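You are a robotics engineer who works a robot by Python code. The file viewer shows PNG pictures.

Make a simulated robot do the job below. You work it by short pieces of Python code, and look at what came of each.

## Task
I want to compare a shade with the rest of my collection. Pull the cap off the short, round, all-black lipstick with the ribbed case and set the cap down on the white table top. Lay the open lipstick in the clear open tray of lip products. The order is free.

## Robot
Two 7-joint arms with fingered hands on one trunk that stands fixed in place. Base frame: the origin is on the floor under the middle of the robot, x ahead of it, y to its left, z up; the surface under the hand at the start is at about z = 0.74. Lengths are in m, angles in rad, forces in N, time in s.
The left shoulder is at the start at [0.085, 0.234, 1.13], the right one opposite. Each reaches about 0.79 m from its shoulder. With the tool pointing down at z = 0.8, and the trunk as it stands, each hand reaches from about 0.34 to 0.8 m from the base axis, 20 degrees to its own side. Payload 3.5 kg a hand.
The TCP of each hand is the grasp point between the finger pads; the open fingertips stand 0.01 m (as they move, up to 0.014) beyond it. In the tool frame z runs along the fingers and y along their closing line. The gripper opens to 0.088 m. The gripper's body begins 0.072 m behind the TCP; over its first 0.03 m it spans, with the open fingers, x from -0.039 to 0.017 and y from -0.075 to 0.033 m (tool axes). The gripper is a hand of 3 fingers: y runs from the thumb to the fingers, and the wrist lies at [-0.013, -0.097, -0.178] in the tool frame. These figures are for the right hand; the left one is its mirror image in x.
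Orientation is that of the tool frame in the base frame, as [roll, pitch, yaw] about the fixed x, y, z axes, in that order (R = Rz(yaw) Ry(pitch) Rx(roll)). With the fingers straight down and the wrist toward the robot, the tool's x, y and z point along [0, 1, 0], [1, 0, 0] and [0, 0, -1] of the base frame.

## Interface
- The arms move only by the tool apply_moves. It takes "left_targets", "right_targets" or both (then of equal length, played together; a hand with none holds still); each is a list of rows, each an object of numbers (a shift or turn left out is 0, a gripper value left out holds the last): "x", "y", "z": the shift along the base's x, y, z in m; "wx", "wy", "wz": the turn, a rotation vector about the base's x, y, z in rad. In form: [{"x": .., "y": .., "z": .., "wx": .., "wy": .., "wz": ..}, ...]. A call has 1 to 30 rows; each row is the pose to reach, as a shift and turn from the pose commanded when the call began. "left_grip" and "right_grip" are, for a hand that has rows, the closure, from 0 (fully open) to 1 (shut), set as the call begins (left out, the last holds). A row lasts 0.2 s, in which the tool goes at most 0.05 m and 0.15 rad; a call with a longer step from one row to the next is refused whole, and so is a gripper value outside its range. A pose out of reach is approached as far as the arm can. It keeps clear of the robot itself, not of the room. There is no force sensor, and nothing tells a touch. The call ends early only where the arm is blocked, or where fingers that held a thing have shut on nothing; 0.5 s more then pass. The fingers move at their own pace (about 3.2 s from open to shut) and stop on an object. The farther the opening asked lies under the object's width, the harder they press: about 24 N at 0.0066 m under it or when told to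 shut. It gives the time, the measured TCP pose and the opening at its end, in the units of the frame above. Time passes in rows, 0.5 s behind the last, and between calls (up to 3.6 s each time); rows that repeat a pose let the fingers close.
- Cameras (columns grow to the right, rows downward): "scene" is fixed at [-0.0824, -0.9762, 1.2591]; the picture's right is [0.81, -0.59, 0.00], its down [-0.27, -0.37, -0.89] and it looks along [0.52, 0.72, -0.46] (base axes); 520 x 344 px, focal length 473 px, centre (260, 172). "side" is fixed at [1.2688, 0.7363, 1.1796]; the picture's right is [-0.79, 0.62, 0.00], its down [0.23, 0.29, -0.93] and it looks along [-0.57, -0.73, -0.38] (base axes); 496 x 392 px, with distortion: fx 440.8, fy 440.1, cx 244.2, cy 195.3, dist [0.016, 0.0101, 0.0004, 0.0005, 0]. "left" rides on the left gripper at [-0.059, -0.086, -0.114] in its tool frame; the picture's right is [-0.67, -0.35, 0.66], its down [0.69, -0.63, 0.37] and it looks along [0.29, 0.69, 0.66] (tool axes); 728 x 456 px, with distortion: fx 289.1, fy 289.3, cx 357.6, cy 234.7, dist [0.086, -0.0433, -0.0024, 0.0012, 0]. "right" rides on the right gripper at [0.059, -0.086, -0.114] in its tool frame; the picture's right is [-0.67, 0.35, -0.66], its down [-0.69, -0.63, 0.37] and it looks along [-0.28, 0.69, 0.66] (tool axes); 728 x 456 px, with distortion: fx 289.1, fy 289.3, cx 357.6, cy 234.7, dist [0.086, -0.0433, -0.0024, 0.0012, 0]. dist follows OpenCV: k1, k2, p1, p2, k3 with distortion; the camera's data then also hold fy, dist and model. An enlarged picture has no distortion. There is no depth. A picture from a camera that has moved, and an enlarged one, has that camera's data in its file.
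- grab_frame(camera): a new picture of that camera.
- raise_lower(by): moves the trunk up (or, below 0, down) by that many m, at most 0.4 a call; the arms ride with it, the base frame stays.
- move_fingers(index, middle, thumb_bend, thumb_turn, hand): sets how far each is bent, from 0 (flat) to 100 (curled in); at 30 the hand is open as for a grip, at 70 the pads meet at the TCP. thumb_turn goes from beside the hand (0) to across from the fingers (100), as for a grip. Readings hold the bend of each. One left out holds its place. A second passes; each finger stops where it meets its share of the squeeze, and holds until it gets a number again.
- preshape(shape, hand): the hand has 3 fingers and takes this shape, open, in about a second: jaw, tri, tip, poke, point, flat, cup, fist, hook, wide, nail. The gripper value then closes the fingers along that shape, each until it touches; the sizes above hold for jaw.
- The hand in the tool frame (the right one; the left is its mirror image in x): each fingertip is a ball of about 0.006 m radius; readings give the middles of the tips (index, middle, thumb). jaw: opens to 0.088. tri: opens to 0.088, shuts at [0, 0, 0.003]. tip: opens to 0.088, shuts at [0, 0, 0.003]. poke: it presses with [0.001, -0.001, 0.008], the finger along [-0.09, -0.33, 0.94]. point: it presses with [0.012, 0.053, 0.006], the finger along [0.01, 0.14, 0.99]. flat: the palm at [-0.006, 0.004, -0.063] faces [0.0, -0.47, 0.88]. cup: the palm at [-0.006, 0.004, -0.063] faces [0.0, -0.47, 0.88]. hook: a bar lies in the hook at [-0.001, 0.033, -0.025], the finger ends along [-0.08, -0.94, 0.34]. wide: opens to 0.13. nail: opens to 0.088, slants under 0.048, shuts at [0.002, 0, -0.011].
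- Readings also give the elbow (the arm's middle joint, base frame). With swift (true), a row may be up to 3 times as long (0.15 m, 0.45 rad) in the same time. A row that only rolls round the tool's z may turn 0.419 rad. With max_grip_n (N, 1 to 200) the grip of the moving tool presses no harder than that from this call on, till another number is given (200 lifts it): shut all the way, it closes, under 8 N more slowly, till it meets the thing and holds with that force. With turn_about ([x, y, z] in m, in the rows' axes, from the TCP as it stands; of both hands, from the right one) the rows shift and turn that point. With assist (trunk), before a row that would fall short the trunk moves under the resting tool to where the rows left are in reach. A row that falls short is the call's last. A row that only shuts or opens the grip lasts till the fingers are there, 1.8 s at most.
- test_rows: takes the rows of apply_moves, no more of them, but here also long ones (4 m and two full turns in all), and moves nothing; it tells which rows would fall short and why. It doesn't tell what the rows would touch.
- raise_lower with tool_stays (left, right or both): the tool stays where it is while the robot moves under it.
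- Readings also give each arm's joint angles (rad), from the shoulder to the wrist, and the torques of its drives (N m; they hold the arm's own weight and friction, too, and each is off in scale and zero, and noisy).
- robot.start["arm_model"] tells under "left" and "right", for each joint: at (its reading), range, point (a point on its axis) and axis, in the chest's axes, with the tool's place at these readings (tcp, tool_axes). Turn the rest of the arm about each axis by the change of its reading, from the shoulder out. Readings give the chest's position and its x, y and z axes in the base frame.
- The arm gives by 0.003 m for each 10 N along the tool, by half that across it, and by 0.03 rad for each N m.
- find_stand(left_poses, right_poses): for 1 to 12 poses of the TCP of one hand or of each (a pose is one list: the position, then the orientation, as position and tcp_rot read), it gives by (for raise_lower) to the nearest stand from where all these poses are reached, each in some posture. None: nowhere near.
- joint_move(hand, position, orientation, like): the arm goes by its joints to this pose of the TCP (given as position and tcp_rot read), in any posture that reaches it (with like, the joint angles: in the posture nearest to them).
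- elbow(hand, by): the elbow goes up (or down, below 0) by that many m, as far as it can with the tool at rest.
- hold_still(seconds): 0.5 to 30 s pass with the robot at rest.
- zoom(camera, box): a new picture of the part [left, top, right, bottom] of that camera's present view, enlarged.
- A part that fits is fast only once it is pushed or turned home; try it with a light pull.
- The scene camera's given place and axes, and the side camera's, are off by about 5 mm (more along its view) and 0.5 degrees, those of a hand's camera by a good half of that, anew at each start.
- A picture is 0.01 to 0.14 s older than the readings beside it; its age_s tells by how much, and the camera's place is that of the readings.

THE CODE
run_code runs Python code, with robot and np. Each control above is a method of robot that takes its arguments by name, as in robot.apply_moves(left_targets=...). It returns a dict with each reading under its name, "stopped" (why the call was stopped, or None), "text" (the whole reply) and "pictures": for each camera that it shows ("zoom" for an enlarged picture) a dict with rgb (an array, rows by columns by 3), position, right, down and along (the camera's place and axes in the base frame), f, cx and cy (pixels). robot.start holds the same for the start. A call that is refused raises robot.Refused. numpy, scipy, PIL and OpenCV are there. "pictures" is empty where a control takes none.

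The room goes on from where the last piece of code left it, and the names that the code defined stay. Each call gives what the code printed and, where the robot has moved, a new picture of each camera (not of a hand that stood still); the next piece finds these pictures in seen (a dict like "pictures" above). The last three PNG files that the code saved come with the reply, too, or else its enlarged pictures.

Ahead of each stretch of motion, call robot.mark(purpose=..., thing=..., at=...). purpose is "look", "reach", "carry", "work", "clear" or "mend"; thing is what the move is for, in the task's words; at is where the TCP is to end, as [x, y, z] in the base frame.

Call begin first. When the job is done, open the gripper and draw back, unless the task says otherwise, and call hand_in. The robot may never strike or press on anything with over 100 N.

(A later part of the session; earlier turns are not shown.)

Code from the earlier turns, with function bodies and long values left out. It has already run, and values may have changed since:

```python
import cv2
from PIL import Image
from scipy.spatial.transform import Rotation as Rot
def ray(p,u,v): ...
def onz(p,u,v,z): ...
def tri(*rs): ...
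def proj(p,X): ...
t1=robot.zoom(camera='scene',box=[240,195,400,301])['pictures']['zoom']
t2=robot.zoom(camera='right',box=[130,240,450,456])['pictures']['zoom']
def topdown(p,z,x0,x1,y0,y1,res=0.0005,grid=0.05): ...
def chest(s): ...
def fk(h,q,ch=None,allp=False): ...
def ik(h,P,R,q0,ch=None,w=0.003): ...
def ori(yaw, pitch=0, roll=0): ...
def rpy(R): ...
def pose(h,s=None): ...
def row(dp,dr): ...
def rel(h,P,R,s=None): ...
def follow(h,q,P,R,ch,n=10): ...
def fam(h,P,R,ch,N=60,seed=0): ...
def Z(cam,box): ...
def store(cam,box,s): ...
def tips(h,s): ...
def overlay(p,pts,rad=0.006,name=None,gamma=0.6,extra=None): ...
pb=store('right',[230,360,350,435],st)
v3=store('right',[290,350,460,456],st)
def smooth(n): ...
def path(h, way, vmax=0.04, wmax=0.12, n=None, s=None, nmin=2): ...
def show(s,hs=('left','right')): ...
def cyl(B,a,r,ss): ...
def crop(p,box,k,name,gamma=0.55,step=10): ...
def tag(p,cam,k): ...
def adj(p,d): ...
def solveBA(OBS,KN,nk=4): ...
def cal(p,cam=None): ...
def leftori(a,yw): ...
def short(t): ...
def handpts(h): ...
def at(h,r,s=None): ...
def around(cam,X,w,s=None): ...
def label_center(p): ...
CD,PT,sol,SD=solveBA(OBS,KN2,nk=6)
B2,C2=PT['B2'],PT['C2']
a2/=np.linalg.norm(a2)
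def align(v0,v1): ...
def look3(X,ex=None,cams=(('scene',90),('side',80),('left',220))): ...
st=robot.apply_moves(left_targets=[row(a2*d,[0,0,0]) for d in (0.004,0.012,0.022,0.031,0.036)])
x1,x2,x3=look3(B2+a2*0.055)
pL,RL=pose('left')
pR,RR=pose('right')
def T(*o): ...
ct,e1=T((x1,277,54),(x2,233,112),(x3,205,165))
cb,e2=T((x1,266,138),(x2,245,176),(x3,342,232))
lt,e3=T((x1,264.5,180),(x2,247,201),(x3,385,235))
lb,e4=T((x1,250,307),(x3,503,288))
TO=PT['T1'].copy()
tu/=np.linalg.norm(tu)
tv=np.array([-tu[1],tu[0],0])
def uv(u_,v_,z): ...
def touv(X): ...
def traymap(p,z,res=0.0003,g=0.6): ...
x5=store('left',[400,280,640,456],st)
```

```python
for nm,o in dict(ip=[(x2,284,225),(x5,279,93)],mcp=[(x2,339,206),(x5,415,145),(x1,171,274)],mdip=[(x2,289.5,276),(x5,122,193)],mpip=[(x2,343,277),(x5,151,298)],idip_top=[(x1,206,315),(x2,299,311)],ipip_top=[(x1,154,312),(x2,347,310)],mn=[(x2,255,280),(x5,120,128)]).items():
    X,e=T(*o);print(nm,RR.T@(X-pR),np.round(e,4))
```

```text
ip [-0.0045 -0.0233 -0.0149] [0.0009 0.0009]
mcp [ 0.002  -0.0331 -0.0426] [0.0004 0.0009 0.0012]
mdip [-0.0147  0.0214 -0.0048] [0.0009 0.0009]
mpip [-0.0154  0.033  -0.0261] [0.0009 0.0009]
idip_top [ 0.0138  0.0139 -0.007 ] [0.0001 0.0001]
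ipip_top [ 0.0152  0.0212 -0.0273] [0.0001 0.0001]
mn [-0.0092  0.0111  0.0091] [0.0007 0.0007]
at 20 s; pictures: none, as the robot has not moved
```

```python
th=[(0,-.016,.002,.0068),(.001,-.022,.0065,.0035),(.0015,-.02,-.007,.007),(.003,-.0233,-.015,.008),(.0028,-.0255,-.022,.0075),(.0025,-.028,-.029,.008),(.002,-.033,-.043,.01)]
fi=[(-.009,.0105,.003,.006),(-.009,.0115,.0075,.003),(-.010,.0215,-.005,.007),(-.010,.027,-.015,.0065),(-.010,.033,-.026,.008),(.005,.009,.0035,.006),(.0075,.019,-.005,.007),(.008,.025,-.015,.0065),(.008,.03,-.026,.008)]
SP=np.array(th+fi+[(x,y-.0035,z,r) for x,y,z,r in th]+[(x,y+.0035,z,r) for x,y,z,r in fi])
lb_t=np.array([.009,-.005,.0028]);la_t=np.array([-.9985,.05,.017])
LP=np.vstack(cyl(lb_t,la_t,.0088,[0,.011,.022])+cyl(lb_t,la_t,.0065,[.03,.038,.046,.053]))[::3]
ALL=np.vstack([SP,np.c_[LP,np.zeros(len(LP))]]);ZF=0.7417
ITEMS=[(.1055,.060,.0068),(.1265,.0535,.0087),(.143,.060,.006),(.168,.046,.009),(.188,.046,.009),(.2045,.044,.0065),(.2225,.002,.0072)]
def clearance(P,R,detail=False):
    X=touv(P+ALL[:,:3]@R.T);r=ALL[:,3];ds={}
    def box(lo,hi):
        q=np.maximum(np.array(lo)-X,X-np.array(hi));return np.linalg.norm(np.maximum(q,0),axis=1)+np.minimum(q.max(1),0)-r
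    ds['wall']=box([0,-.05,.7],[.24,.001,.7715]);ds['pal']=box([.077,0,.7],[.095,.09,.7605]);ds['yun']=box([.076,.058,.755],[.106,.125,.777])
    for i,(u_,v_,rr_) in enumerate(ITEMS):
        q=np.c_[np.hypot(X[:,0]-u_,np.maximum(X[:,2]-ZF-rr_,0))-rr_,v_-X[:,1]]
        ds[i]=np.linalg.norm(np.maximum(q,0),axis=1)+np.minimum(q.max(1),0)-r
    if detail: return {k:(round(d.min()*1000,1),int(d.argmin())) for k,d in ds.items()},'finger floor',round((X[:len(SP),2]-SP[:,3]).min()-ZF,4)
    return min(d.min() for d in ds.values())
def laypose(u_,v_,yaw,pitch,dz=0,roll=0):
    R=ori(yaw,pitch,roll);return uv(u_,v_,ZF+.0088+dz)-R@(lb_t+la_t*.011),R
from scipy.optimize import minimize
for dz in (0.001,0.004):
  for yaw in (70,58,48,38,28,15,0,-15,-30,-42,-55):
    best=None
    for u0 in (.115,.13,.145,.165):
      for p0_ in (0,12):
        f=lambda x:-clearance(*laypose(x[0],x[1],yaw,np.clip(x[2]*1000,-15,22),dz))
        s_=minimize(f,[u0,.022,p0_/1000],method='Nelder-Mead',options=dict(initial_simplex=np.array([u0,.022,p0_/1000])+np.r_[np.zeros((1,3)),np.eye(3)*.004],xatol=1e-4,fatol=1e-5))
        if best is None or s_.fun<best.fun: best=s_
    x=best.x;print(dz,yaw,round(-best.fun*1000,1),(x*1000).round(1),clearance(*laypose(x[0],x[1],yaw,np.clip(x[2]*1000,-15,22),dz),True))
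```

```text
0.001 70 -1.2 [165.3  23.7  59.2] ({'wall': (np.float64(-1.2), 29), 'pal': (np.float64(38.7), 25), 'yun': (np.float64(35.9), 124), 0: (np.float64(29.7), 124), 1: (np.float64(6.7), 124), 2: (np.float64(-1.2), 121), 3: (np.float64(-0.8), 91), 4: (np.float64(8.8), 19), 5: (np.float64(9.9), 19), 6: (np.float64(15.4), 21)}, 'finger floor', np.float64(-0.0048))
0.001 58 -0.6 [159.2  20.5  22.6] ({'wall': (np.float64(-0.6), 29), 'pal': (np.float64(33.0), 25), 'yun': (np.float64(36.8), 25), 0: (np.float64(31.6), 124), 1: (np.float64(8.6), 124), 2: (np.float64(-0.5), 122), 3: (np.float64(-0.5), 91), 4: (np.float64(17.8), 19), 5: (np.float64(19.8), 20), 6: (np.float64(18.9), 21)}, 'finger floor', np.float64(-0.0048))
0.001 48 0.4 [150.5  17.8   1.1] ({'wall': (np.float64(0.4), 13), 'pal': (np.float64(16.5), 26), 'yun': (np.float64(24.5), 27), 0: (np.float64(29.3), 25), 1: (np.float64(7.1), 124), 2: (np.float64(0.4), 122), 3: (np.float64(3.5), 91), 4: (np.float64(23.4), 91), 5: (np.float64(35.7), 18), 6: (np.float64(38.1), 19)}, 'finger floor', np.float64(0.0024))
0.001 38 0.3 [137.   17.6  -8.3] ({'wall': (np.float64(0.3), 19), 'pal': (np.float64(0.4), 30), 'yun': (np.float64(16.5), 27), 0: (np.float64(22.1), 25), 1: (np.float64(0.4), 111), 2: (np.float64(0.3), 123), 3: (np.float64(10.1), 118), 4: (np.float64(30.1), 118), 5: (np.float64(48.9), 17), 6: (np.float64(54.4), 17)}, 'finger floor', np.float64(-0.0005))
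0.001 28 -0.7 [141.1  22.5  11.2] ({'wall': (np.float64(-0.5), 20), 'pal': (np.float64(12.9), 29), 'yun': (np.float64(12.1), 27), 0: (np.float64(17.8), 25), 1: (np.float64(8.6), 97), 2: (np.float64(-0.7), 124), 3: (np.float64(-0.7), 118), 4: (np.float64(19.3), 118), 5: (np.float64(38.4), 118), 6: (np.float64(44.0), 22)}, 'finger floor', np.float64(-0.0012))
0.001 15 -0.3 [132.5  26.8   6.2] ({'wall': (np.float64(-0.2), 20), 'pal': (np.float64(3.8), 29), 'yun': (np.float64(0.6), 27), 0: (np.float64(7.3), 25), 1: (np.float64(2.5), 9), 2: (np.float64(-0.3), 124), 3: (np.float64(-0.3), 118), 4: (np.float64(19.7), 118), 5: (np.float64(38.7), 118), 6: (np.float64(56.0), 118)}, 'finger floor', np.float64(0.0005))
0.001 0 -1.6 [126.2  30.8   8.3] ({'wall': (np.float64(-1.6), 20), 'pal': (np.float64(0.7), 29), 'yun': (np.float64(-1.6), 26), 0: (np.float64(3.8), 25), 1: (np.float64(-1.6), 23), 2: (np.float64(-0.0), 111), 3: (np.float64(-1.6), 118), 4: (np.float64(18.4), 118), 5: (np.float64(37.5), 118), 6: (np.float64(54.7), 118)}, 'finger floor', np.float64(-0.0002))
0.001 -15 -2.4 [122.1  29.9   3.2] ({'wall': (np.float64(-2.4), 20), 'pal': (np.float64(-0.2), 29), 'yun': (np.float64(-2.4), 31), 0: (np.float64(2.8), 25), 1: (np.float64(-2.1), 9), 2: (np.float64(7.2), 111), 3: (np.float64(-1.3), 120), 4: (np.float64(17.2), 118), 5: (np.float64(36.2), 118), 6: (np.float64(53.5), 118)}, 'finger floor', np.float64(0.0016))
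0.001 -30 -2.4 [132.8  30.5   2.7] ({'wall': (np.float64(-2.4), 20), 'pal': (np.float64(16.1), 29), 'yun': (np.float64(2.9), 31), 0: (np.float64(5.1), 29), 1: (np.float64(-2.4), 29), 2: (np.float64(2.5), 9), 3: (np.float64(-1.3), 124), 4: (np.float64(6.8), 122), 5: (np.float64(24.6), 120), 6: (np.float64(40.3), 118)}, 'finger floor', np.float64(0.0018))
0.001 -42 -0.5 [146.6  33.6   4.3] ({'wall': (np.float64(-0.5), 20), 'pal': (np.float64(35.2), 13), 'yun': (np.float64(23.3), 15), 0: (np.float64(20.5), 29), 1: (np.float64(-0.5), 28), 2: (np.float64(1.9), 29), 3: (np.float64(-0.5), 7), 4: (np.float64(4.2), 124), 5: (np.float64(10.1), 124), 6: (np.float64(26.5), 118)}, 'finger floor', np.float64(0.0012))
0.001 -55 -0.4 [142.3  31.8   4.1] ({'wall': (np.float64(-0.4), 20), 'pal': (np.float64(29.8), 19), 'yun': (np.float64(25.4), 13), 0: (np.float64(21.6), 13), 1: (np.float64(-0.4), 28), 2: (np.float64(1.2), 29), 3: (np.float64(-0.4), 25), 4: (np.float64(14.1), 111), 5: (np.float64(18.9), 124), 6: (np.float64(30.5), 124)}, 'finger floor', np.float64(0.0013))
0.004 70 -1.1 [166.2  24.6  16.4] ({'wall': (np.float64(-1.0), 29), 'pal': (np.float64(38.2), 25), 'yun': (np.float64(36.7), 124), 0: (np.float64(30.9), 124), 1: (np.float64(8.0), 124), 2: (np.float64(-1.1), 122), 3: (np.float64(-1.1), 91), 4: (np.float64(9.5), 19), 5: (np.float64(12.3), 19), 6: (np.float64(18.9), 19)}, 'finger floor', np.float64(-0.0))
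0.004 58 -0.8 [120.7  20.2  30.6] ({'wall': (np.float64(-0.8), 29), 'pal': (np.float64(1.7), 23), 'yun': (np.float64(-0.3), 124), 0: (np.float64(-0.8), 121), 1: (np.float64(-0.7), 105), 2: (np.float64(19.1), 104), 3: (np.float64(21.1), 21), 4: (np.float64(27.9), 22), 5: (np.float64(39.8), 22), 6: (np.float64(48.5), 22)}, 'finger floor', np.float64(-0.0018))
0.004 48 0.4 [150.5  17.8   1.1] ({'wall': (np.float64(0.4), 13), 'pal': (np.float64(17.9), 26), 'yun': (np.float64(25.0), 27), 0: (np.float64(30.0), 25), 1: (np.float64(7.2), 124), 2: (np.float64(0.4), 122), 3: (np.float64(3.7), 92), 4: (np.float64(23.6), 92), 5: (np.float64(36.1), 17), 6: (np.float64(39.3), 19)}, 'finger floor', np.float64(0.0054))
0.004 38 0.1 [136.6  18.1   1.9] ({'wall': (np.float64(0.1), 19), 'pal': (np.float64(7.0), 29), 'yun': (np.float64(18.1), 27), 0: (np.float64(23.1), 25), 1: (np.float64(0.1), 111), 2: (np.float64(0.1), 122), 3: (np.float64(10.8), 118), 4: (np.float64(30.6), 118), 5: (np.float64(49.0), 18), 6: (np.float64(52.9), 19)}, 'finger floor', np.float64(0.0051))
0.004 28 0.0 [140.8  24.9   1.1] ({'wall': (np.float64(3.4), 19), 'pal': (np.float64(10.6), 29), 'yun': (np.float64(5.7), 27), 0: (np.float64(13.7), 25), 1: (np.float64(6.3), 25), 2: (np.float64(0.0), 111), 3: (np.float64(0.0), 118), 4: (np.float64(19.6), 118), 5: (np.float64(38.8), 118), 6: (np.float64(51.1), 19)}, 'finger floor', np.float64(0.0054))
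0.004 15 0.3 [132.3  26.7   4.8] ({'wall': (np.float64(0.4), 19), 'pal': (np.float64(4.0), 29), 'yun': (np.float64(0.4), 26), 0: (np.float64(8.6), 25), 1: (np.float64(4.2), 9), 2: (np.float64(0.3), 110), 3: (np.float64(0.4), 118), 4: (np.float64(20.0), 118), 5: (np.float64(39.2), 118), 6: (np.float64(56.4), 118)}, 'finger floor', np.float64(0.004))
0.004 0 -1.2 [126.2  30.6   9.6] ({'wall': (np.float64(-1.1), 20), 'pal': (np.float64(2.7), 29), 'yun': (np.float64(-1.2), 26), 0: (np.float64(7.1), 25), 1: (np.float64(-1.2), 23), 2: (np.float64(0.6), 110), 3: (np.float64(-1.1), 118), 4: (np.float64(18.6), 118), 5: (np.float64(37.7), 118), 6: (np.float64(54.9), 118)}, 'finger floor', np.float64(0.0023))
0.004 -15 -2.1 [118.5  31.1   7.8] ({'wall': (np.float64(-2.1), 19), 'pal': (np.float64(-0.4), 29), 'yun': (np.float64(-2.1), 30), 0: (np.float64(5.6), 25), 1: (np.float64(-1.6), 23), 2: (np.float64(5.0), 124), 3: (np.float64(1.2), 118), 4: (np.float64(21.0), 118), 5: (np.float64(40.1), 118), 6: (np.float64(57.3), 118)}, 'finger floor', np.float64(0.003))
0.004 -30 -1.0 [150.6  30.3  -1.4] ({'wall': (np.float64(-1.0), 19), 'pal': (np.float64(33.8), 29), 'yun': (np.float64(19.5), 31), 0: (np.float64(19.8), 29), 1: (np.float64(-1.0), 29), 2: (np.float64(3.9), 25), 3: (np.float64(-1.0), 7), 4: (np.float64(-1.0), 112), 5: (np.float64(7.5), 122), 6: (np.float64(22.7), 119)}, 'finger floor', np.float64(0.0048))
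0.004 -42 0.4 [146.1  32.1   1.4] ({'wall': (np.float64(0.4), 19), 'pal': (np.float64(34.8), 13), 'yun': (np.float64(23.2), 15), 0: (np.float64(20.7), 29), 1: (np.float64(0.4), 28), 2: (np.float64(3.7), 29), 3: (np.float64(0.4), 7), 4: (np.float64(5.7), 112), 5: (np.float64(11.4), 124), 6: (np.float64(27.1), 119)}, 'finger floor', np.float64(0.0053))
0.004 -55 0.6 [141.6  30.1  -0.1] ({'wall': (np.float64(0.6), 19), 'pal': (np.float64(30.6), 19), 'yun': (np.float64(24.9), 13), 0: (np.float64(21.8), 13), 1: (np.float64(0.6), 28), 2: (np.float64(2.5), 29), 3: (np.float64(0.6), 25), 4: (np.float64(16.0), 111), 5: (np.float64(21.0), 124), 6: (np.float64(31.4), 124)}, 'finger floor', np.float64(0.0052))
at 20 s; pictures: none, as the robot has not moved
```

```python
ALL_open=ALL.copy();ALL_closed=ALL.copy();ALL_closed[16:32]=ALL_closed[:16]
for yaw in (-48,-55,-62,-70,-78):
    ALL=ALL_open
    f=lambda x:-clearance(*laypose(x[0],x[1],yaw,np.clip(x[2]*1000,-4,4),0.001))
    s_=min((minimize(f,[u0,.03,0],method='Nelder-Mead',options=dict(initial_simplex=np.array([u0,.03,0])+np.r_[np.zeros((1,3)),np.eye(3)*.004],xatol=1e-4,fatol=1e-5)) for u0 in (.12,.135,.145,.16)),key=lambda s:s.fun)
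    x=s_.x;PP=laypose(x[0],x[1],yaw,np.clip(x[2]*1000,-4,4),0.001);ALL=ALL_closed
    print(yaw,'open',round(-s_.fun*1000,1),'closed',round(clearance(*PP)*1000,1),(x*1000).round(1),PP[0])
ALL=ALL_open
ZT=0.739
capP=np.array([0.597,-0.233,ZT]);cb_t=np.array([0.0018,-0.0004,0.030])
RLp=ori(-35);PLh=capP-RLp@cb_t+[0,0,0.014]
for W,yw in (([0.43,-0.43,0.83],10),([0.41,-0.46,0.83],-10),([0.42,-0.46,0.83],-20)):
    rr=path('right',[([0.56,-0.33,0.83],ori(50,-10,-40)),(W,ori(yw))],wmax=0.135)
    ll=path('left',[(pL,RL),(PLh+[0,0,0.11],RLp),(PLh,RLp)],n=len(rr))
    dmin=[];zmin=[];q=np.array(st['right_joint angles']);qs=[]
    for r1,l1 in zip(rr,ll):
        P1,R1=at('right',r1);P2,R2=at('left',l1);q,e=ik('right',P1,R1,q,chest(st));qs.append(q)
        A_,ra=handpts('right');B_,rb=handpts('left');A_[-2]=[-0.037,-0.003,0.003];ra[-2]=0.008;B_=np.r_[B_,[[0.002,0,0.022]]];rb=np.r_[rb,0.01];A_=P1+A_@R1.T;B_=P2+B_@R2.T
        dmin.append((np.linalg.norm(A_[:,None]-B_[None],axis=2)-ra[:,None]-rb[None]).min());zmin.append((A_[:,2]-ra).min())
    print(W,len(rr),np.round(dmin,3)[:10],min(zmin),np.min(qs,0).round(2),np.max(qs,0).round(2),short(robot.test_rows(right_targets=rr+[rr[-1]],left_targets=ll+[rel('left',PLh-[0,0,0.016],RLp)])['text']))
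```

```text
-48 open -0.4 closed -0.4 [144.6  32.4   3.3] [ 0.3605 -0.4762  0.7547]
-55 open -0.4 closed 0.0 [142.3  31.8   5.6] [ 0.3612 -0.4746  0.7548]
-62 open -0.2 closed -0.1 [138.9  30.3   3.8] [ 0.3621 -0.4715  0.7548]
-70 open -0.0 closed -0.0 [135.5  29.4   9.2] [ 0.3632 -0.4688  0.7548]
-78 open 0.2 closed 0.2 [132.4  29.7   4.1] [ 0.3651 -0.4672  0.7548]
[0.43, -0.43, 0.83] 21 [0.014 0.016 0.022 0.03  0.036 0.034 0.034 0.038 0.045 0.056] 0.8015240165966616 [-0.59  1.37  0.87  2.23  0.56 -1.4   0.44] [-0.4   2.4   1.21  2.36  1.98 -1.01  0.62] ['every row is in reach']
[0.41, -0.46, 0.83] 24 [0.013 0.015 0.019 0.026 0.035 0.035 0.034 0.035 0.039 0.047] 0.8013834121740249 [-0.59  1.29  0.87  2.3   0.56 -1.52  0.54] [-0.42  2.4   1.27  2.37  1.84 -1.03  1.01] ['every row is in reach']
[0.42, -0.46, 0.83] 26 [0.013 0.015 0.018 0.024 0.031 0.036 0.034 0.034 0.035 0.039] 0.8013155647047457 [-0.59  1.35  0.87  2.31  0.56 -1.61  0.55] [-0.42  2.4   1.24  2.37  1.77 -1.04  1.29] ['every row is in reach']
at 20 s; pictures: scene, side
```

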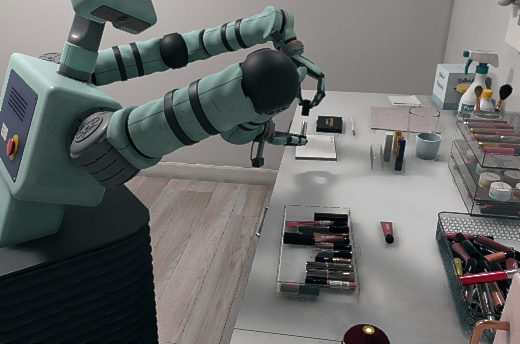

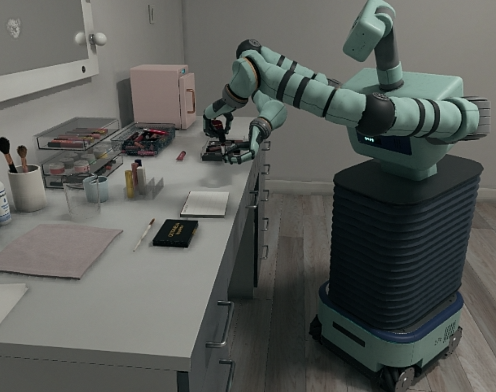

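```python
W=[0.39,-0.465,0.835]
rr=path('right',[([0.56,-0.33,0.83],ori(50,-10,-40)),(W,ori(-20))],wmax=0.14)
ll=path('left',[(pL,RL),(PLh+[0,0,0.11],RLp),(PLh,RLp)],n=len(rr))
t=robot.test_rows(right_targets=rr,left_targets=ll)['text'];print(len(rr),short(t))
if t.startswith('every row'):
    robot.mark(purpose='carry',thing='cap to the white table top, open lipstick toward the clear tray',at=(PLh-[0,0,0.014]).tolist())
    st=robot.apply_moves(right_targets=rr,left_targets=ll)
    show(st)
    pL,RL=pose('left')
    x1,x2,x3=look3(pL-[0,0,0.02],cams=(('scene',80),('side',70),('right',120)))
```

```text
25 ['every row is in reach']
t 25.8 stopped None chest [0.1013, -0.0016, 0.9442]
  left position [0.596, -0.2347, 0.7828]
  left tcp_rot [-3.139, 0.004, 0.96]
  left grip_width 0.013
  left bend [67.0, 66.0, 61.0, 100.0]
  left fingertips [[-0.0053, 0.0109, 0.0035], [0.0105, 0.0098, 0.003], [0.0006, -0.0139, 0.0019]]
  left joint angles [2.145, 0.133, -1.342, 1.051, 1.546, -1.295, 1.243]
  left joint torques [14.99, 4.0, 6.07, -0.2, -0.25, 0.04, 0.0]
  left elbow [0.4366, 0.1095, 0.9667]
  right position [0.3902, -0.4666, 0.837]
  right tcp_rot [-3.134, -0.004, 1.218]
  right grip_width 0.0109
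  right bend [65.0, 65.0, 62.0, 100.0]
  right fingertips [[0.0034, 0.0103, 0.0038], [-0.0082, 0.0111, 0.0022], [-0.0004, -0.015, 0.0023]]
  right joint angles [-0.583, 1.246, 1.351, 2.365, 1.866, -1.681, 1.246]
  right joint torques [-0.11, 4.46, 3.66, -1.1, -0.19, 0.2, 0.05]
  right elbow [0.0336, -0.5291, 0.9265]
at 26 s; pictures: scene, right, left, side, a.png, b.png, c.png
```

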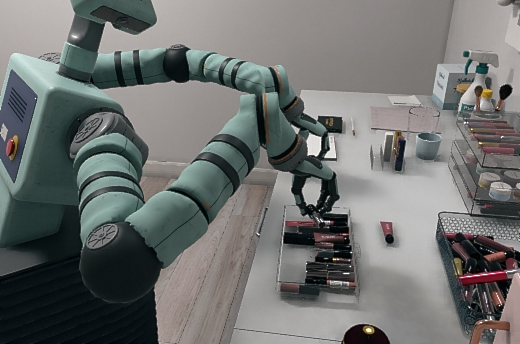

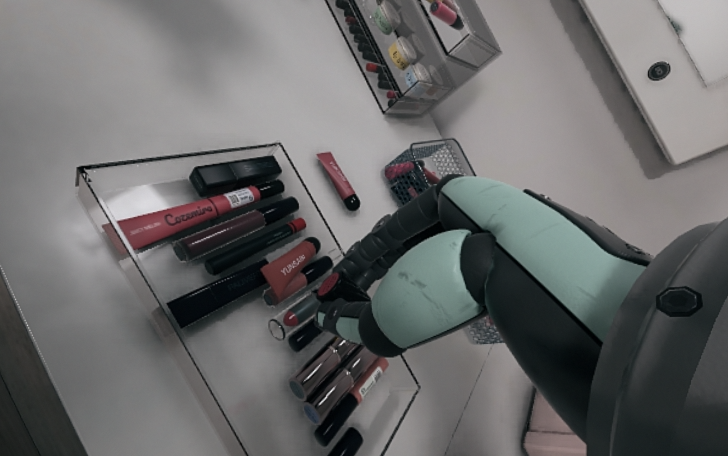

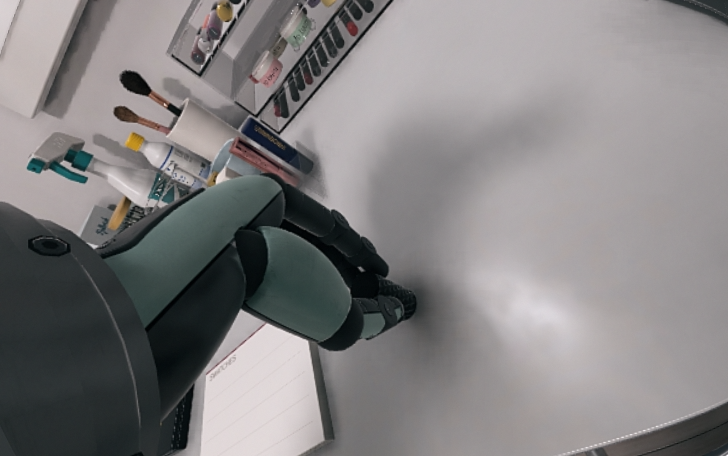

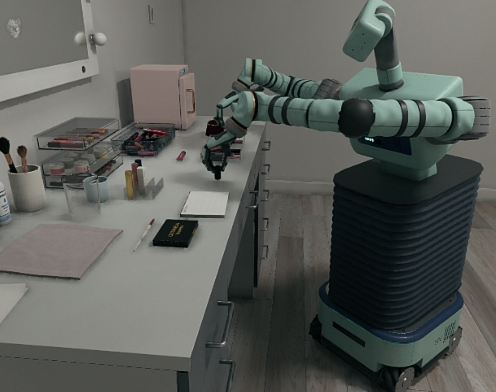

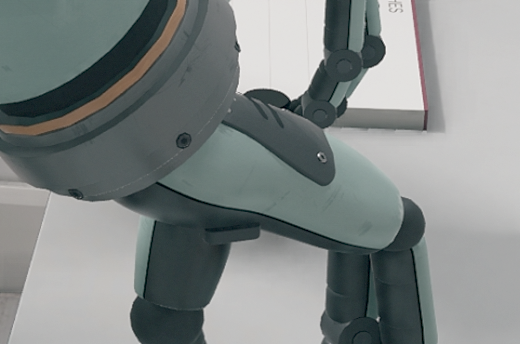

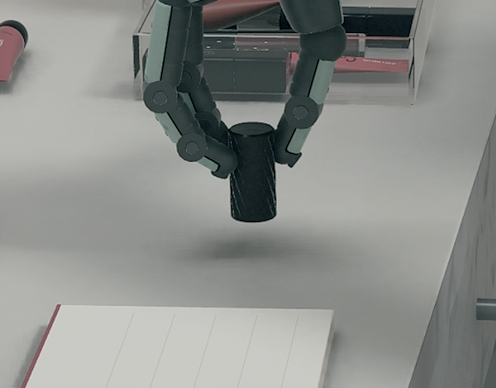

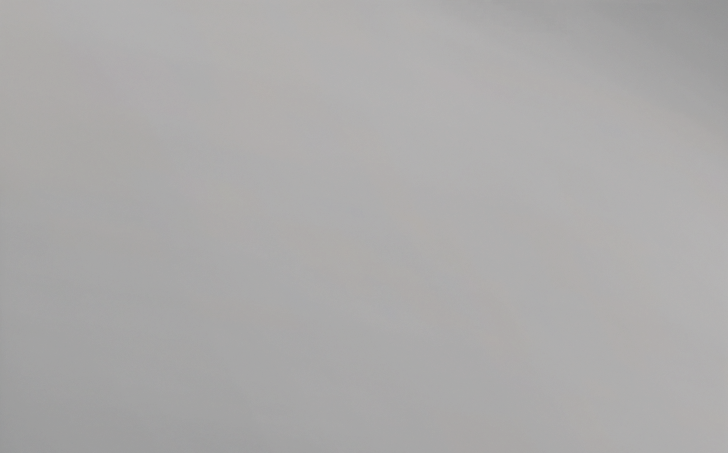

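```python
x3=store('left',[320,250,450,332],st)
ctp=pL+RL@np.array([0.001,0,-0.006])
overlay(cal(x3),[],name='a.png',gamma=0.45)
overlay(cal(x3),[],name='b.png',gamma=0.45,extra=cyl(ctp,np.array([0,0,-1.]),0.0088,[0,0.036]))
crop(x2,[200,105,310,235],6,'c.png',gamma=0.45)
print(proj(cal(x2),ctp),proj(cal(x2),ctp-[0,0,.036]))
```

```text
[[250.2184 131.5572]] [[251.744  215.9026]]
at 26 s; pictures: a.png, b.png, c.png
```

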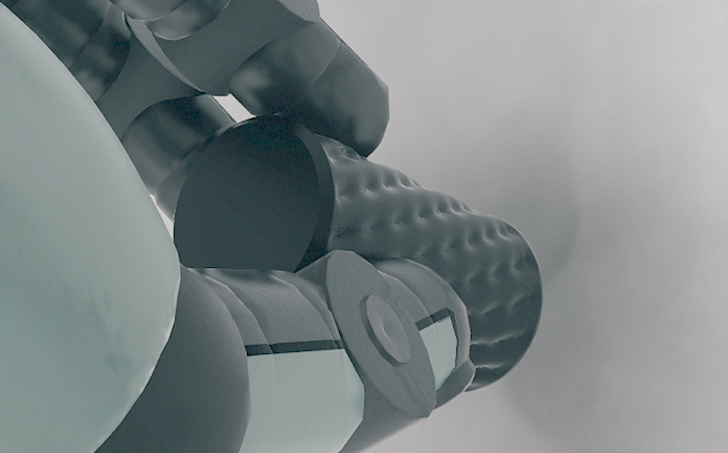

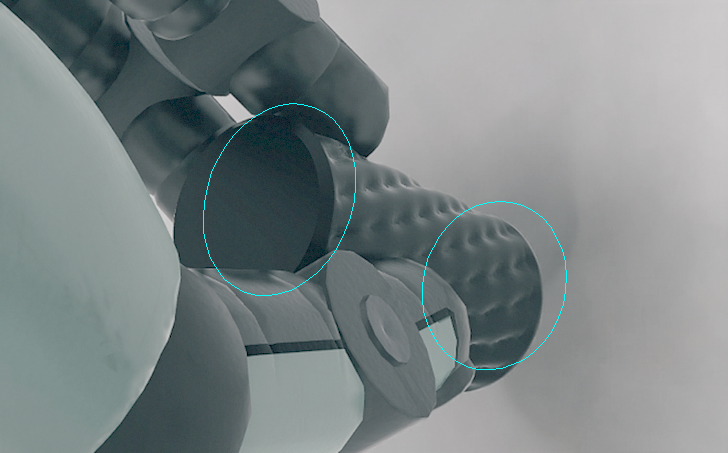

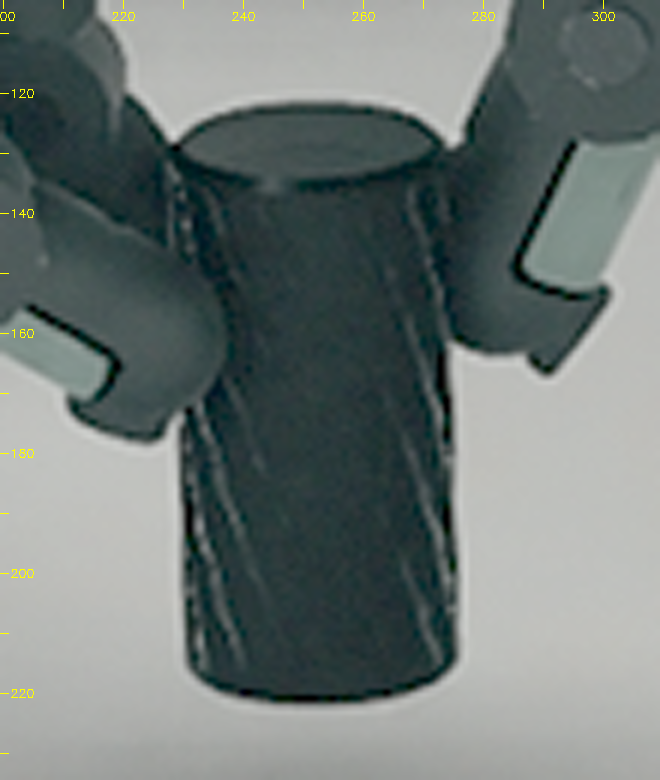

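```python
ct,e1=T((x2,250.8,129),(x3,250,211));cb,e2=T((x2,253,213.5),(x3,470,305))
ca=(ct-cb)/np.linalg.norm(ct-cb);print(ct,cb,ca,e1,e2)
Rfix=Rot.from_rotvec(0.6*Rot.from_matrix(align(ca,np.array([0,0,1.]))).as_rotvec()).as_matrix()
dz=cb[2]-ZT+0.0006;print(dz)
PLd=pL-[0,0,dz]
robot.mark(purpose='carry',thing='cap onto the white table top',at=PLd.tolist())
st=robot.apply_moves(left_targets=[row([0,0,-dz*f],Rot.from_matrix(Rfix).as_rotvec()*min(1,f*1.3)) for f in (0.25,0.6,0.87,1.0)])
show(st,['left'])
x2=around('side',PLd-[0,0,0.02],70);x3=store('left',[320,250,450,332],st)
crop(x2,[180,110,330,260],5,'a.png',gamma=0.6);overlay(cal(x3),[],name='b.png',gamma=0.45);
```

```text
[ 0.5975 -0.2319  0.7906] [ 0.5973 -0.2312  0.7546] [ 0.0041 -0.0195  0.9998] [7.090055034825619e-05, 7.090055034827603e-05] [0.00034269927551037126, 0.0003426992755103334]
0.016247501874547886
t 27.1 stopped None chest [0.1008, -0.0013, 0.9444]
  left position [0.5961, -0.2349, 0.7681]
  left tcp_rot [3.131, 0.006, 0.96]
  left grip_width 0.0125
  left bend [68.0, 66.0, 62.0, 100.0]
  left fingertips [[-0.0052, 0.009, 0.0028], [0.0105, 0.0098, 0.003], [0.0006, -0.0139, 0.0019]]
  left joint angles [2.115, 0.133, -1.361, 1.07, 1.492, -1.262, 1.264]
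  left joint torques [12.77, 2.94, 4.98, 0.26, 0.14, -0.02, 0.0]
  left elbow [0.4406, 0.1119, 0.959]
at 27 s; pictures: scene, left, side, a.png, b.png
```

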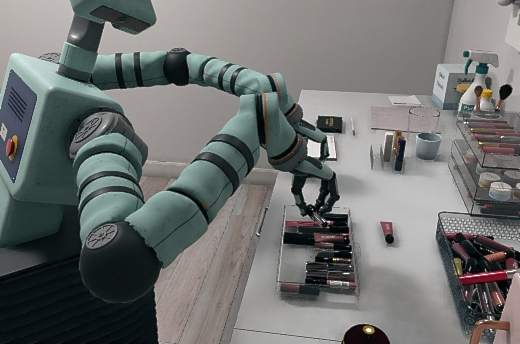

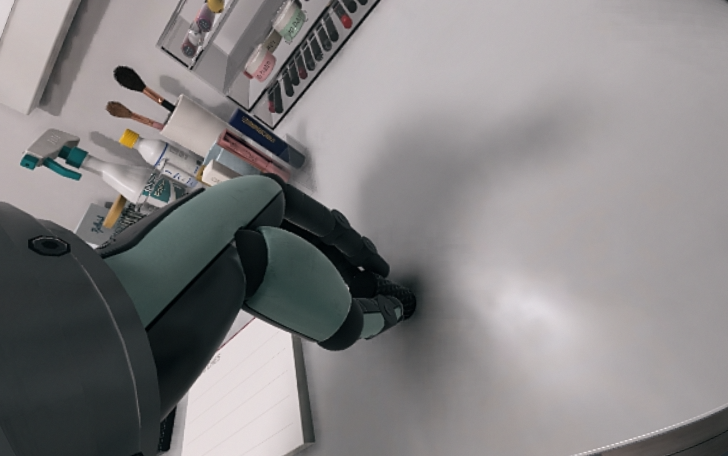

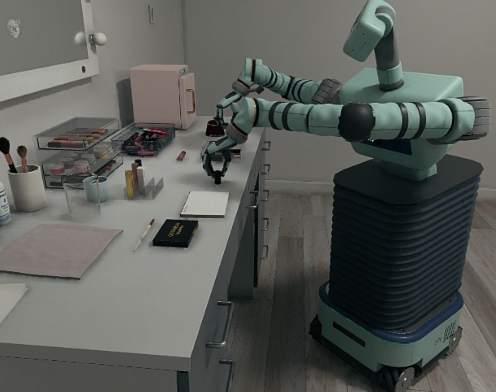

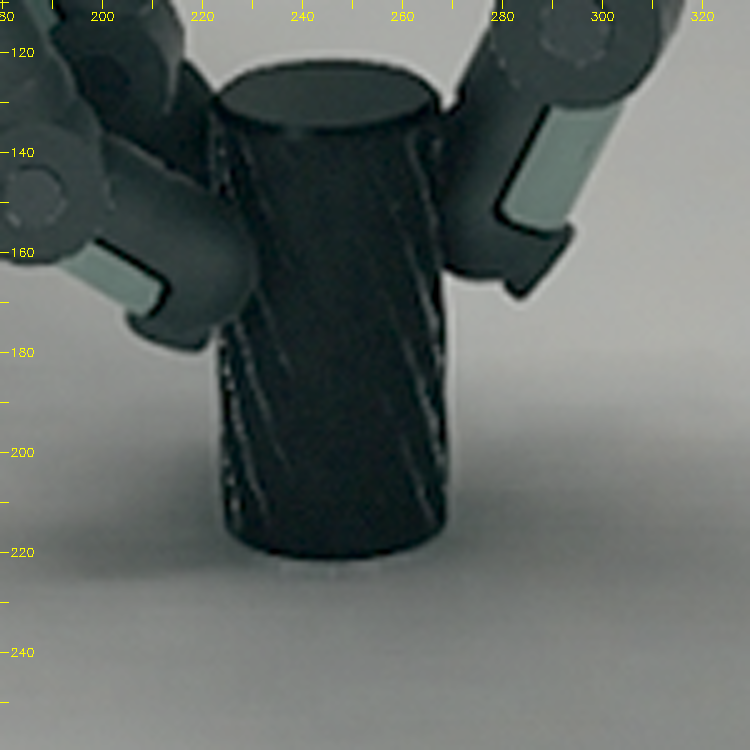

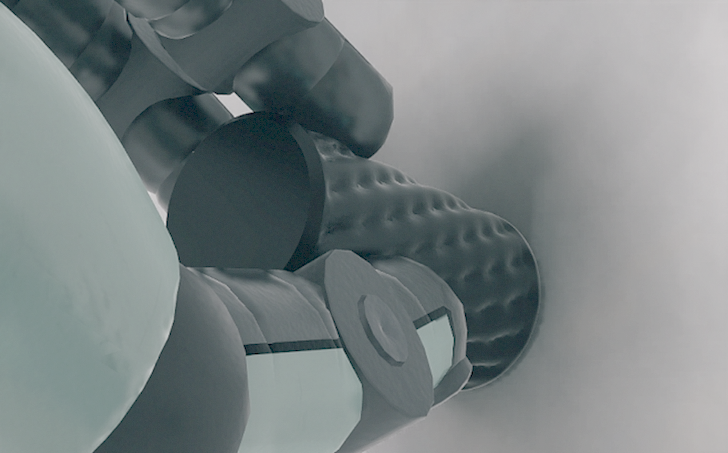

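```python
robot.mark(purpose='clear',thing='cap',at=[0.53,-0.10,0.87])
st=robot.apply_moves(left_targets=[row([0,0,0],[0,0,0])],left_grip=0.58)
show(st,['left'])
x2=around('side',PLd-[0,0,0.02],70);x3=store('left',[300,220,480,380],st)
overlay(x2,[],name='a.png');overlay(x3,[],name='b.png');
y1=store('right',[230,260,410,400],st);overlay(y1,[],name='c.png');
```

```text
t 28.5 stopped None chest [0.1013, -0.0016, 0.9442]
  left position [0.5969, -0.2363, 0.7667]
  left tcp_rot [3.13, 0.006, 0.959]
  left grip_width 0.0378
  left bend [54.0, 54.0, 50.0, 100.0]
  left fingertips [[-0.0047, 0.0233, 0.0026], [0.0104, 0.0238, 0.0038], [0.0005, -0.0266, 0.0026]]
  left joint angles [2.115, 0.133, -1.363, 1.072, 1.491, -1.26, 1.265]
  left joint torques [14.92, 3.76, 6.12, -0.17, -0.27, 0.07, -0.02]
  left elbow [0.4397, 0.1096, 0.9589]
at 29 s; pictures: scene, left, side, a.png, b.png, c.png
```

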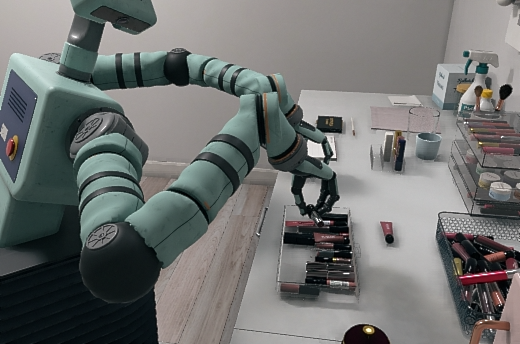

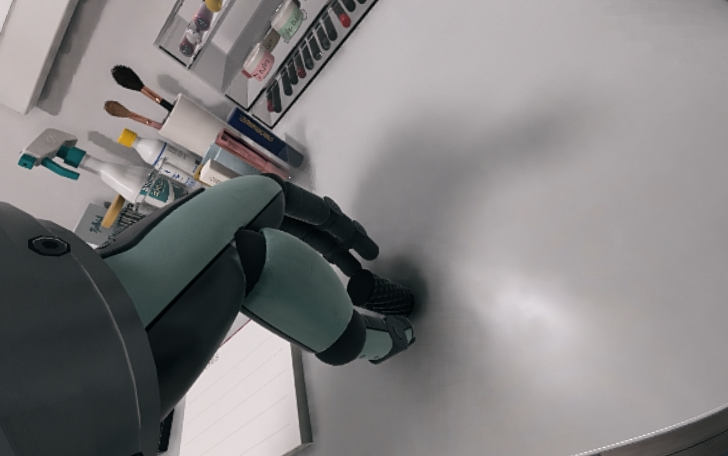

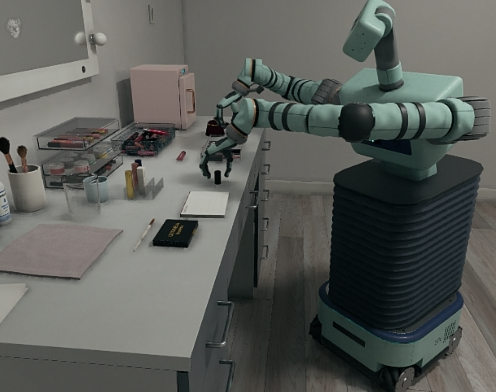

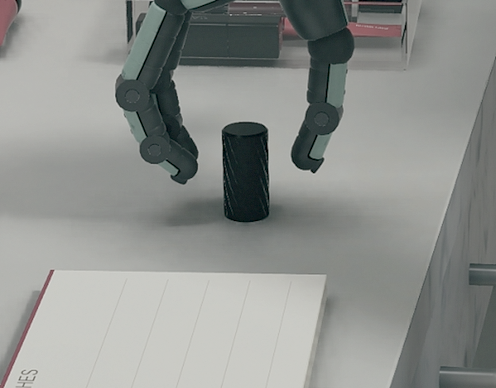

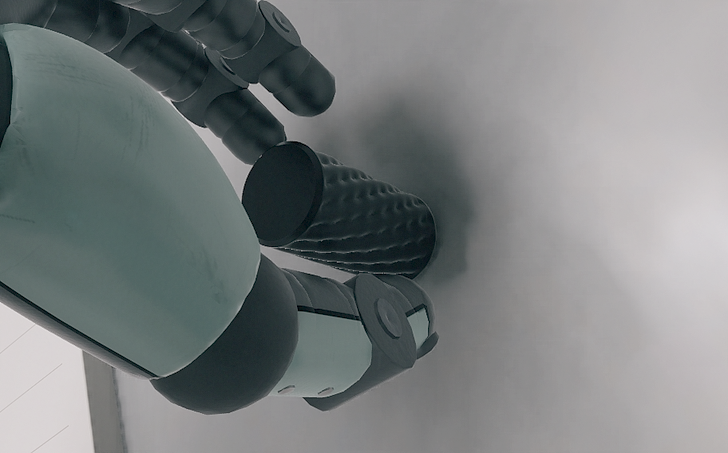

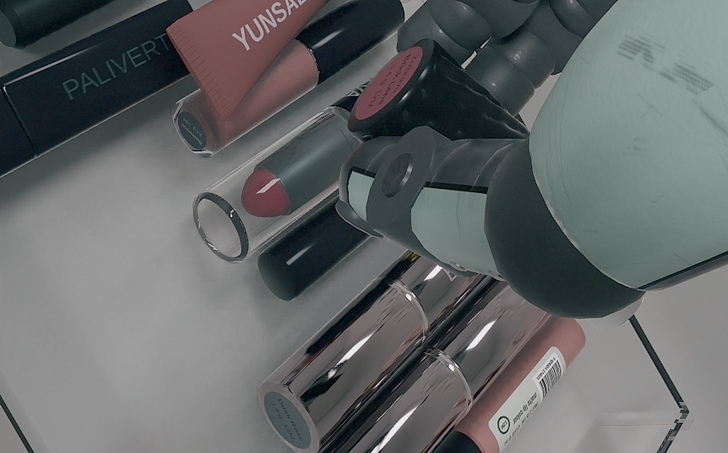

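```python
s4=st
y2=store('right',[60,130,330,300],st);y3=store('right',[150,300,420,456],st)
pL,RL=pose('left')
ll=path('left',[(pL+[0,0,0.06],RL),(pL+[-0.01,0.015,0.085],RL),([0.52,-0.09,0.85],ori(-28))],vmax=0.04)
t=robot.test_rows(left_targets=ll)['text'];print(len(ll),short(t));print(ll[:4])
if t.startswith('every row'):
    robot.mark(purpose='clear',thing='cap',at=[0.52,-0.09,0.85])
    st=robot.apply_moves(left_targets=ll,left_grip=0.0)
    show(st,['left'])
    robot.mark(purpose='carry',thing='open lipstick into the clear tray of lip products',at=[0.361,-0.474,0.755])
    st=robot.raise_lower(by=0.10,tool_stays='right')
    show(st)
    pR,RR=pose('right')
    x1,x2,x3=look3(pR+RR@np.array([-0.015,0,0]),cams=(('scene',80),('side',60),('right',160)))
```

```text
10 ['every row is in reach']
[{'x': -2.4549548800045784e-05, 'y': 3.750373760000314e-05, 'z': 0.004957862201599994, 'wx': 2.454915734929419e-07, 'wy': 1.481415770837582e-07, 'wz': 2.7015801622592776e-06}, {'x': -0.00037723612159989983, 'y': 0.0006006687231999708, 'z': 0.01759365637120025, 'wx': 1.2579474914612091e-05, 'wy': 7.591068101528089e-06, 'wz': 0.0001384343234165279}, {'x': -0.0018723239423998894, 'y': 0.0031203906047999885, 'z': 0.03406476487680021, 'wx': 0.00011269995664283553, 'wy': 6.800864517176935e-05, 'wz': 0.0012402379553061072}, {'x': -0.0057626263551999735, 'y': 0.009993799270400006, 'z': 0.05071207792639976, 'wx': 0.00048774237192822785, 'wy': 0.00029432751259015423, 'wz': 0.005367496315845934}]
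t 31.1 stopped None chest [0.1009, -0.0019, 0.9446]
  left position [0.5207, -0.0886, 0.8509]
  left tcp_rot [-3.14, 0.007, 1.079]
  left grip_width 0.0825
  left bend [31.0, 30.0, 33.0, 97.0]
  left fingertips [[-0.0065, 0.0482, 0.0028], [0.0088, 0.0487, 0.0033], [-0.0002, -0.0505, 0.0004]]
  left joint angles [2.255, 0.684, -1.365, 1.901, 1.702, -1.536, 1.772]
  left joint torques [13.35, 2.67, 6.67, -1.49, -0.28, -0.14, -0.08]
  left elbow [0.4476, 0.2578, 1.0473]
t 33.2 stopped None chest [0.0496, -0.002, 1.0613]
  left position [0.5205, -0.0885, 0.95]
  left tcp_rot [-3.139, 0.001, 1.08]
  left grip_width 0.0825
  left bend [31.0, 30.0, 33.0, 97.0]
  left fingertips [[-0.0065, 0.0482, 0.0028], [0.0088, 0.0487, 0.0033], [-0.0002, -0.0505, 0.0004]]
  left joint angles [2.025, 0.613, -1.403, 1.737, 1.62, -1.398, 1.597]
  left joint torques [14.2, 3.98, 7.13, -0.88, -0.31, -0.1, -0.01]
  left elbow [0.4001, 0.2563, 1.1514]
  right position [0.3905, -0.4668, 0.837]
  right tcp_rot [-3.134, -0.002, 1.218]
  right grip_width 0.0118
  right bend [66.0, 66.0, 61.0, 100.0]
  right fingertips [[0.004, 0.0098, 0.0038], [-0.0099, 0.0118, 0.0035], [-0.0001, -0.015, 0.0019]]
  right joint angles [-0.433, 1.285, 0.614, 2.272, 1.339, -1.396, 1.237]
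  right joint torques [1.14, 6.51, 4.18, 1.0, -0.09, 0.12, 0.03]
  right elbow [0.0178, -0.5307, 1.0035]
at 33 s; pictures: scene, left, side, a.png, b.png, c.png
```

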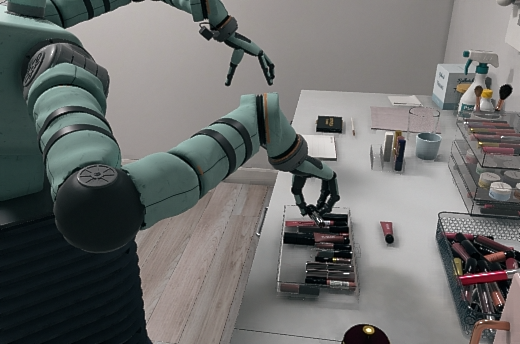

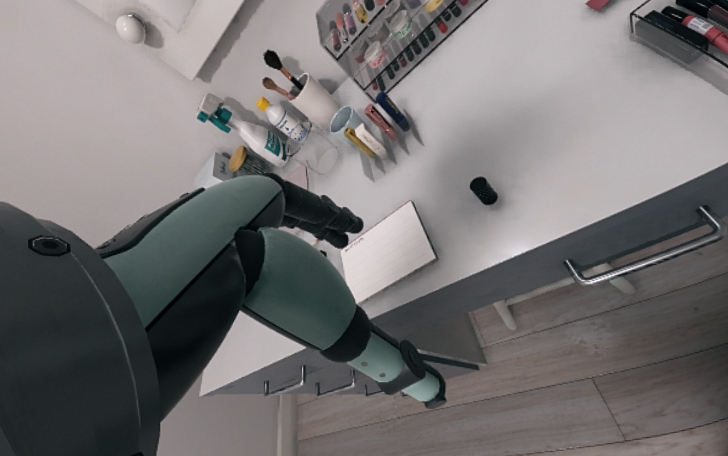

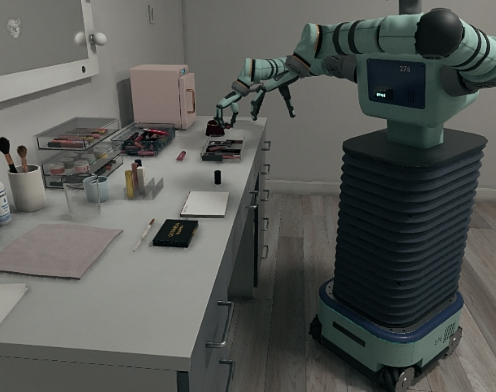

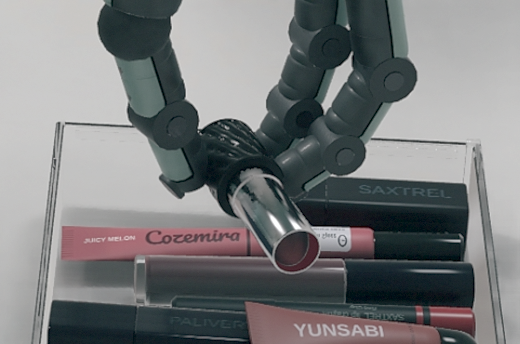

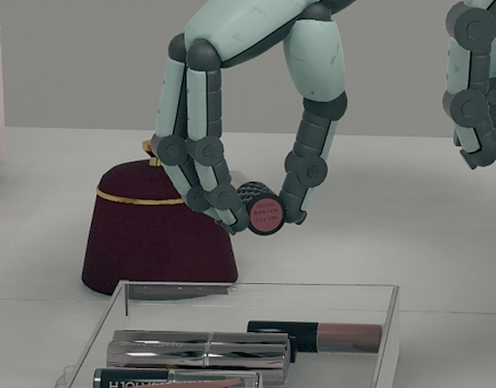

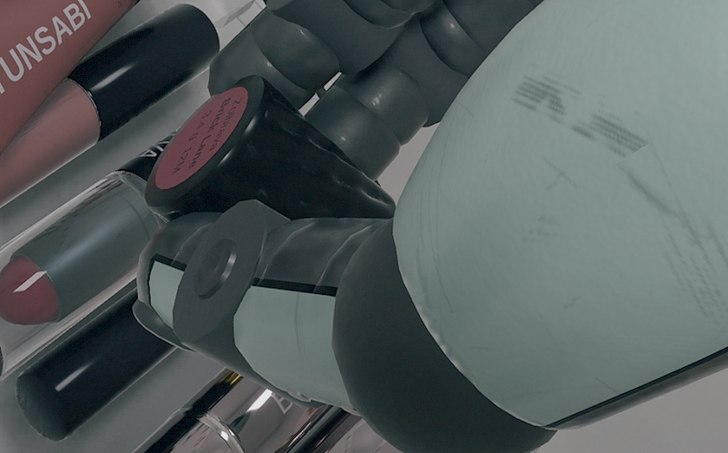

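```python
s5=st
lb,e=T((x2,266,216),(x3,201,138));print('base',RR.T@(lb-pR),e)
o_,d_=ray(cal(x1),296,252);ts=np.linspace(.5,1,5001);Xs=o_+ts[:,None]*d_;dd=np.linalg.norm(Xs-lb,axis=1);i=np.argmax(dd<0.0527);lt=Xs[i];print('tip',RR.T@(lt-pR))
for nm,o in dict(dusk=[(y1,286,420),(pb,234,230),(v3,261,211)],clear=[(y1,219,226),(t2,313,257),(t1,232,188)],gloss=[(y1,189,128),(t2,317,219),(t1,244,166)],bg=[(y1,275,275),(pb,271,84),(t1,244,210)]).items():
    X,e=T(*o);print(nm,touv(X),np.round(e,4))
ex=[np.array([uv(0,0,.771),uv(.235,0,.771),uv(.235,.1275,.771),uv(0,.1275,.771),uv(0,0,.771)])]
for u_,v_,r_ in ITEMS[:6]: ex+=cyl(uv(u_,v_,ZF+r_),tv,r_,[0])
overlay(cal(y3),[],name='a.png',extra=ex)
x4=Z('scene',[265,190,375,300]);x4['cam']='scene'
overlay(cal(x4),[],name='b.png',extra=ex+cyl(lb,lt-lb,.0088,[0,.022])+cyl(lb,lt-lb,.0063,[.0527]))
im=overlay(cal(x2),[],extra=ex+cyl(lb,lt-lb,.0088,[0,.022])+cyl(lb,lt-lb,.0063,[.0527]))
for sp in SP[:16]:
    X=pR+RR@sp[:3];p=cal(x2);u_=proj(p,X)[0];cv2.circle(im,(int(u_[0]),int(u_[1])),int(sp[3]*p['f']/((X-p['position'])@p['along'])),(255,255,0),1)
Image.fromarray(cv2.resize(im,None,fx=2,fy=2)).save('c.png')
```

```text
base [ 0.0063 -0.0025  0.0046] [7.081568834151294e-05, 7.08156883413675e-05]
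tip [-0.0463 -0.0025  0.0046]
dusk [0.1676 0.0455 0.7512] [0.0004 0.0001 0.0003]
clear [0.1264 0.0541 0.7498] [0.0003 0.0003 0.    ]
gloss [0.1053 0.0605 0.7497] [0.0007 0.0005 0.0003]
bg [0.1434 0.0608 0.7482] [0.0004 0.0004 0.0001]
at 33 s; pictures: a.png, b.png, c.png
```

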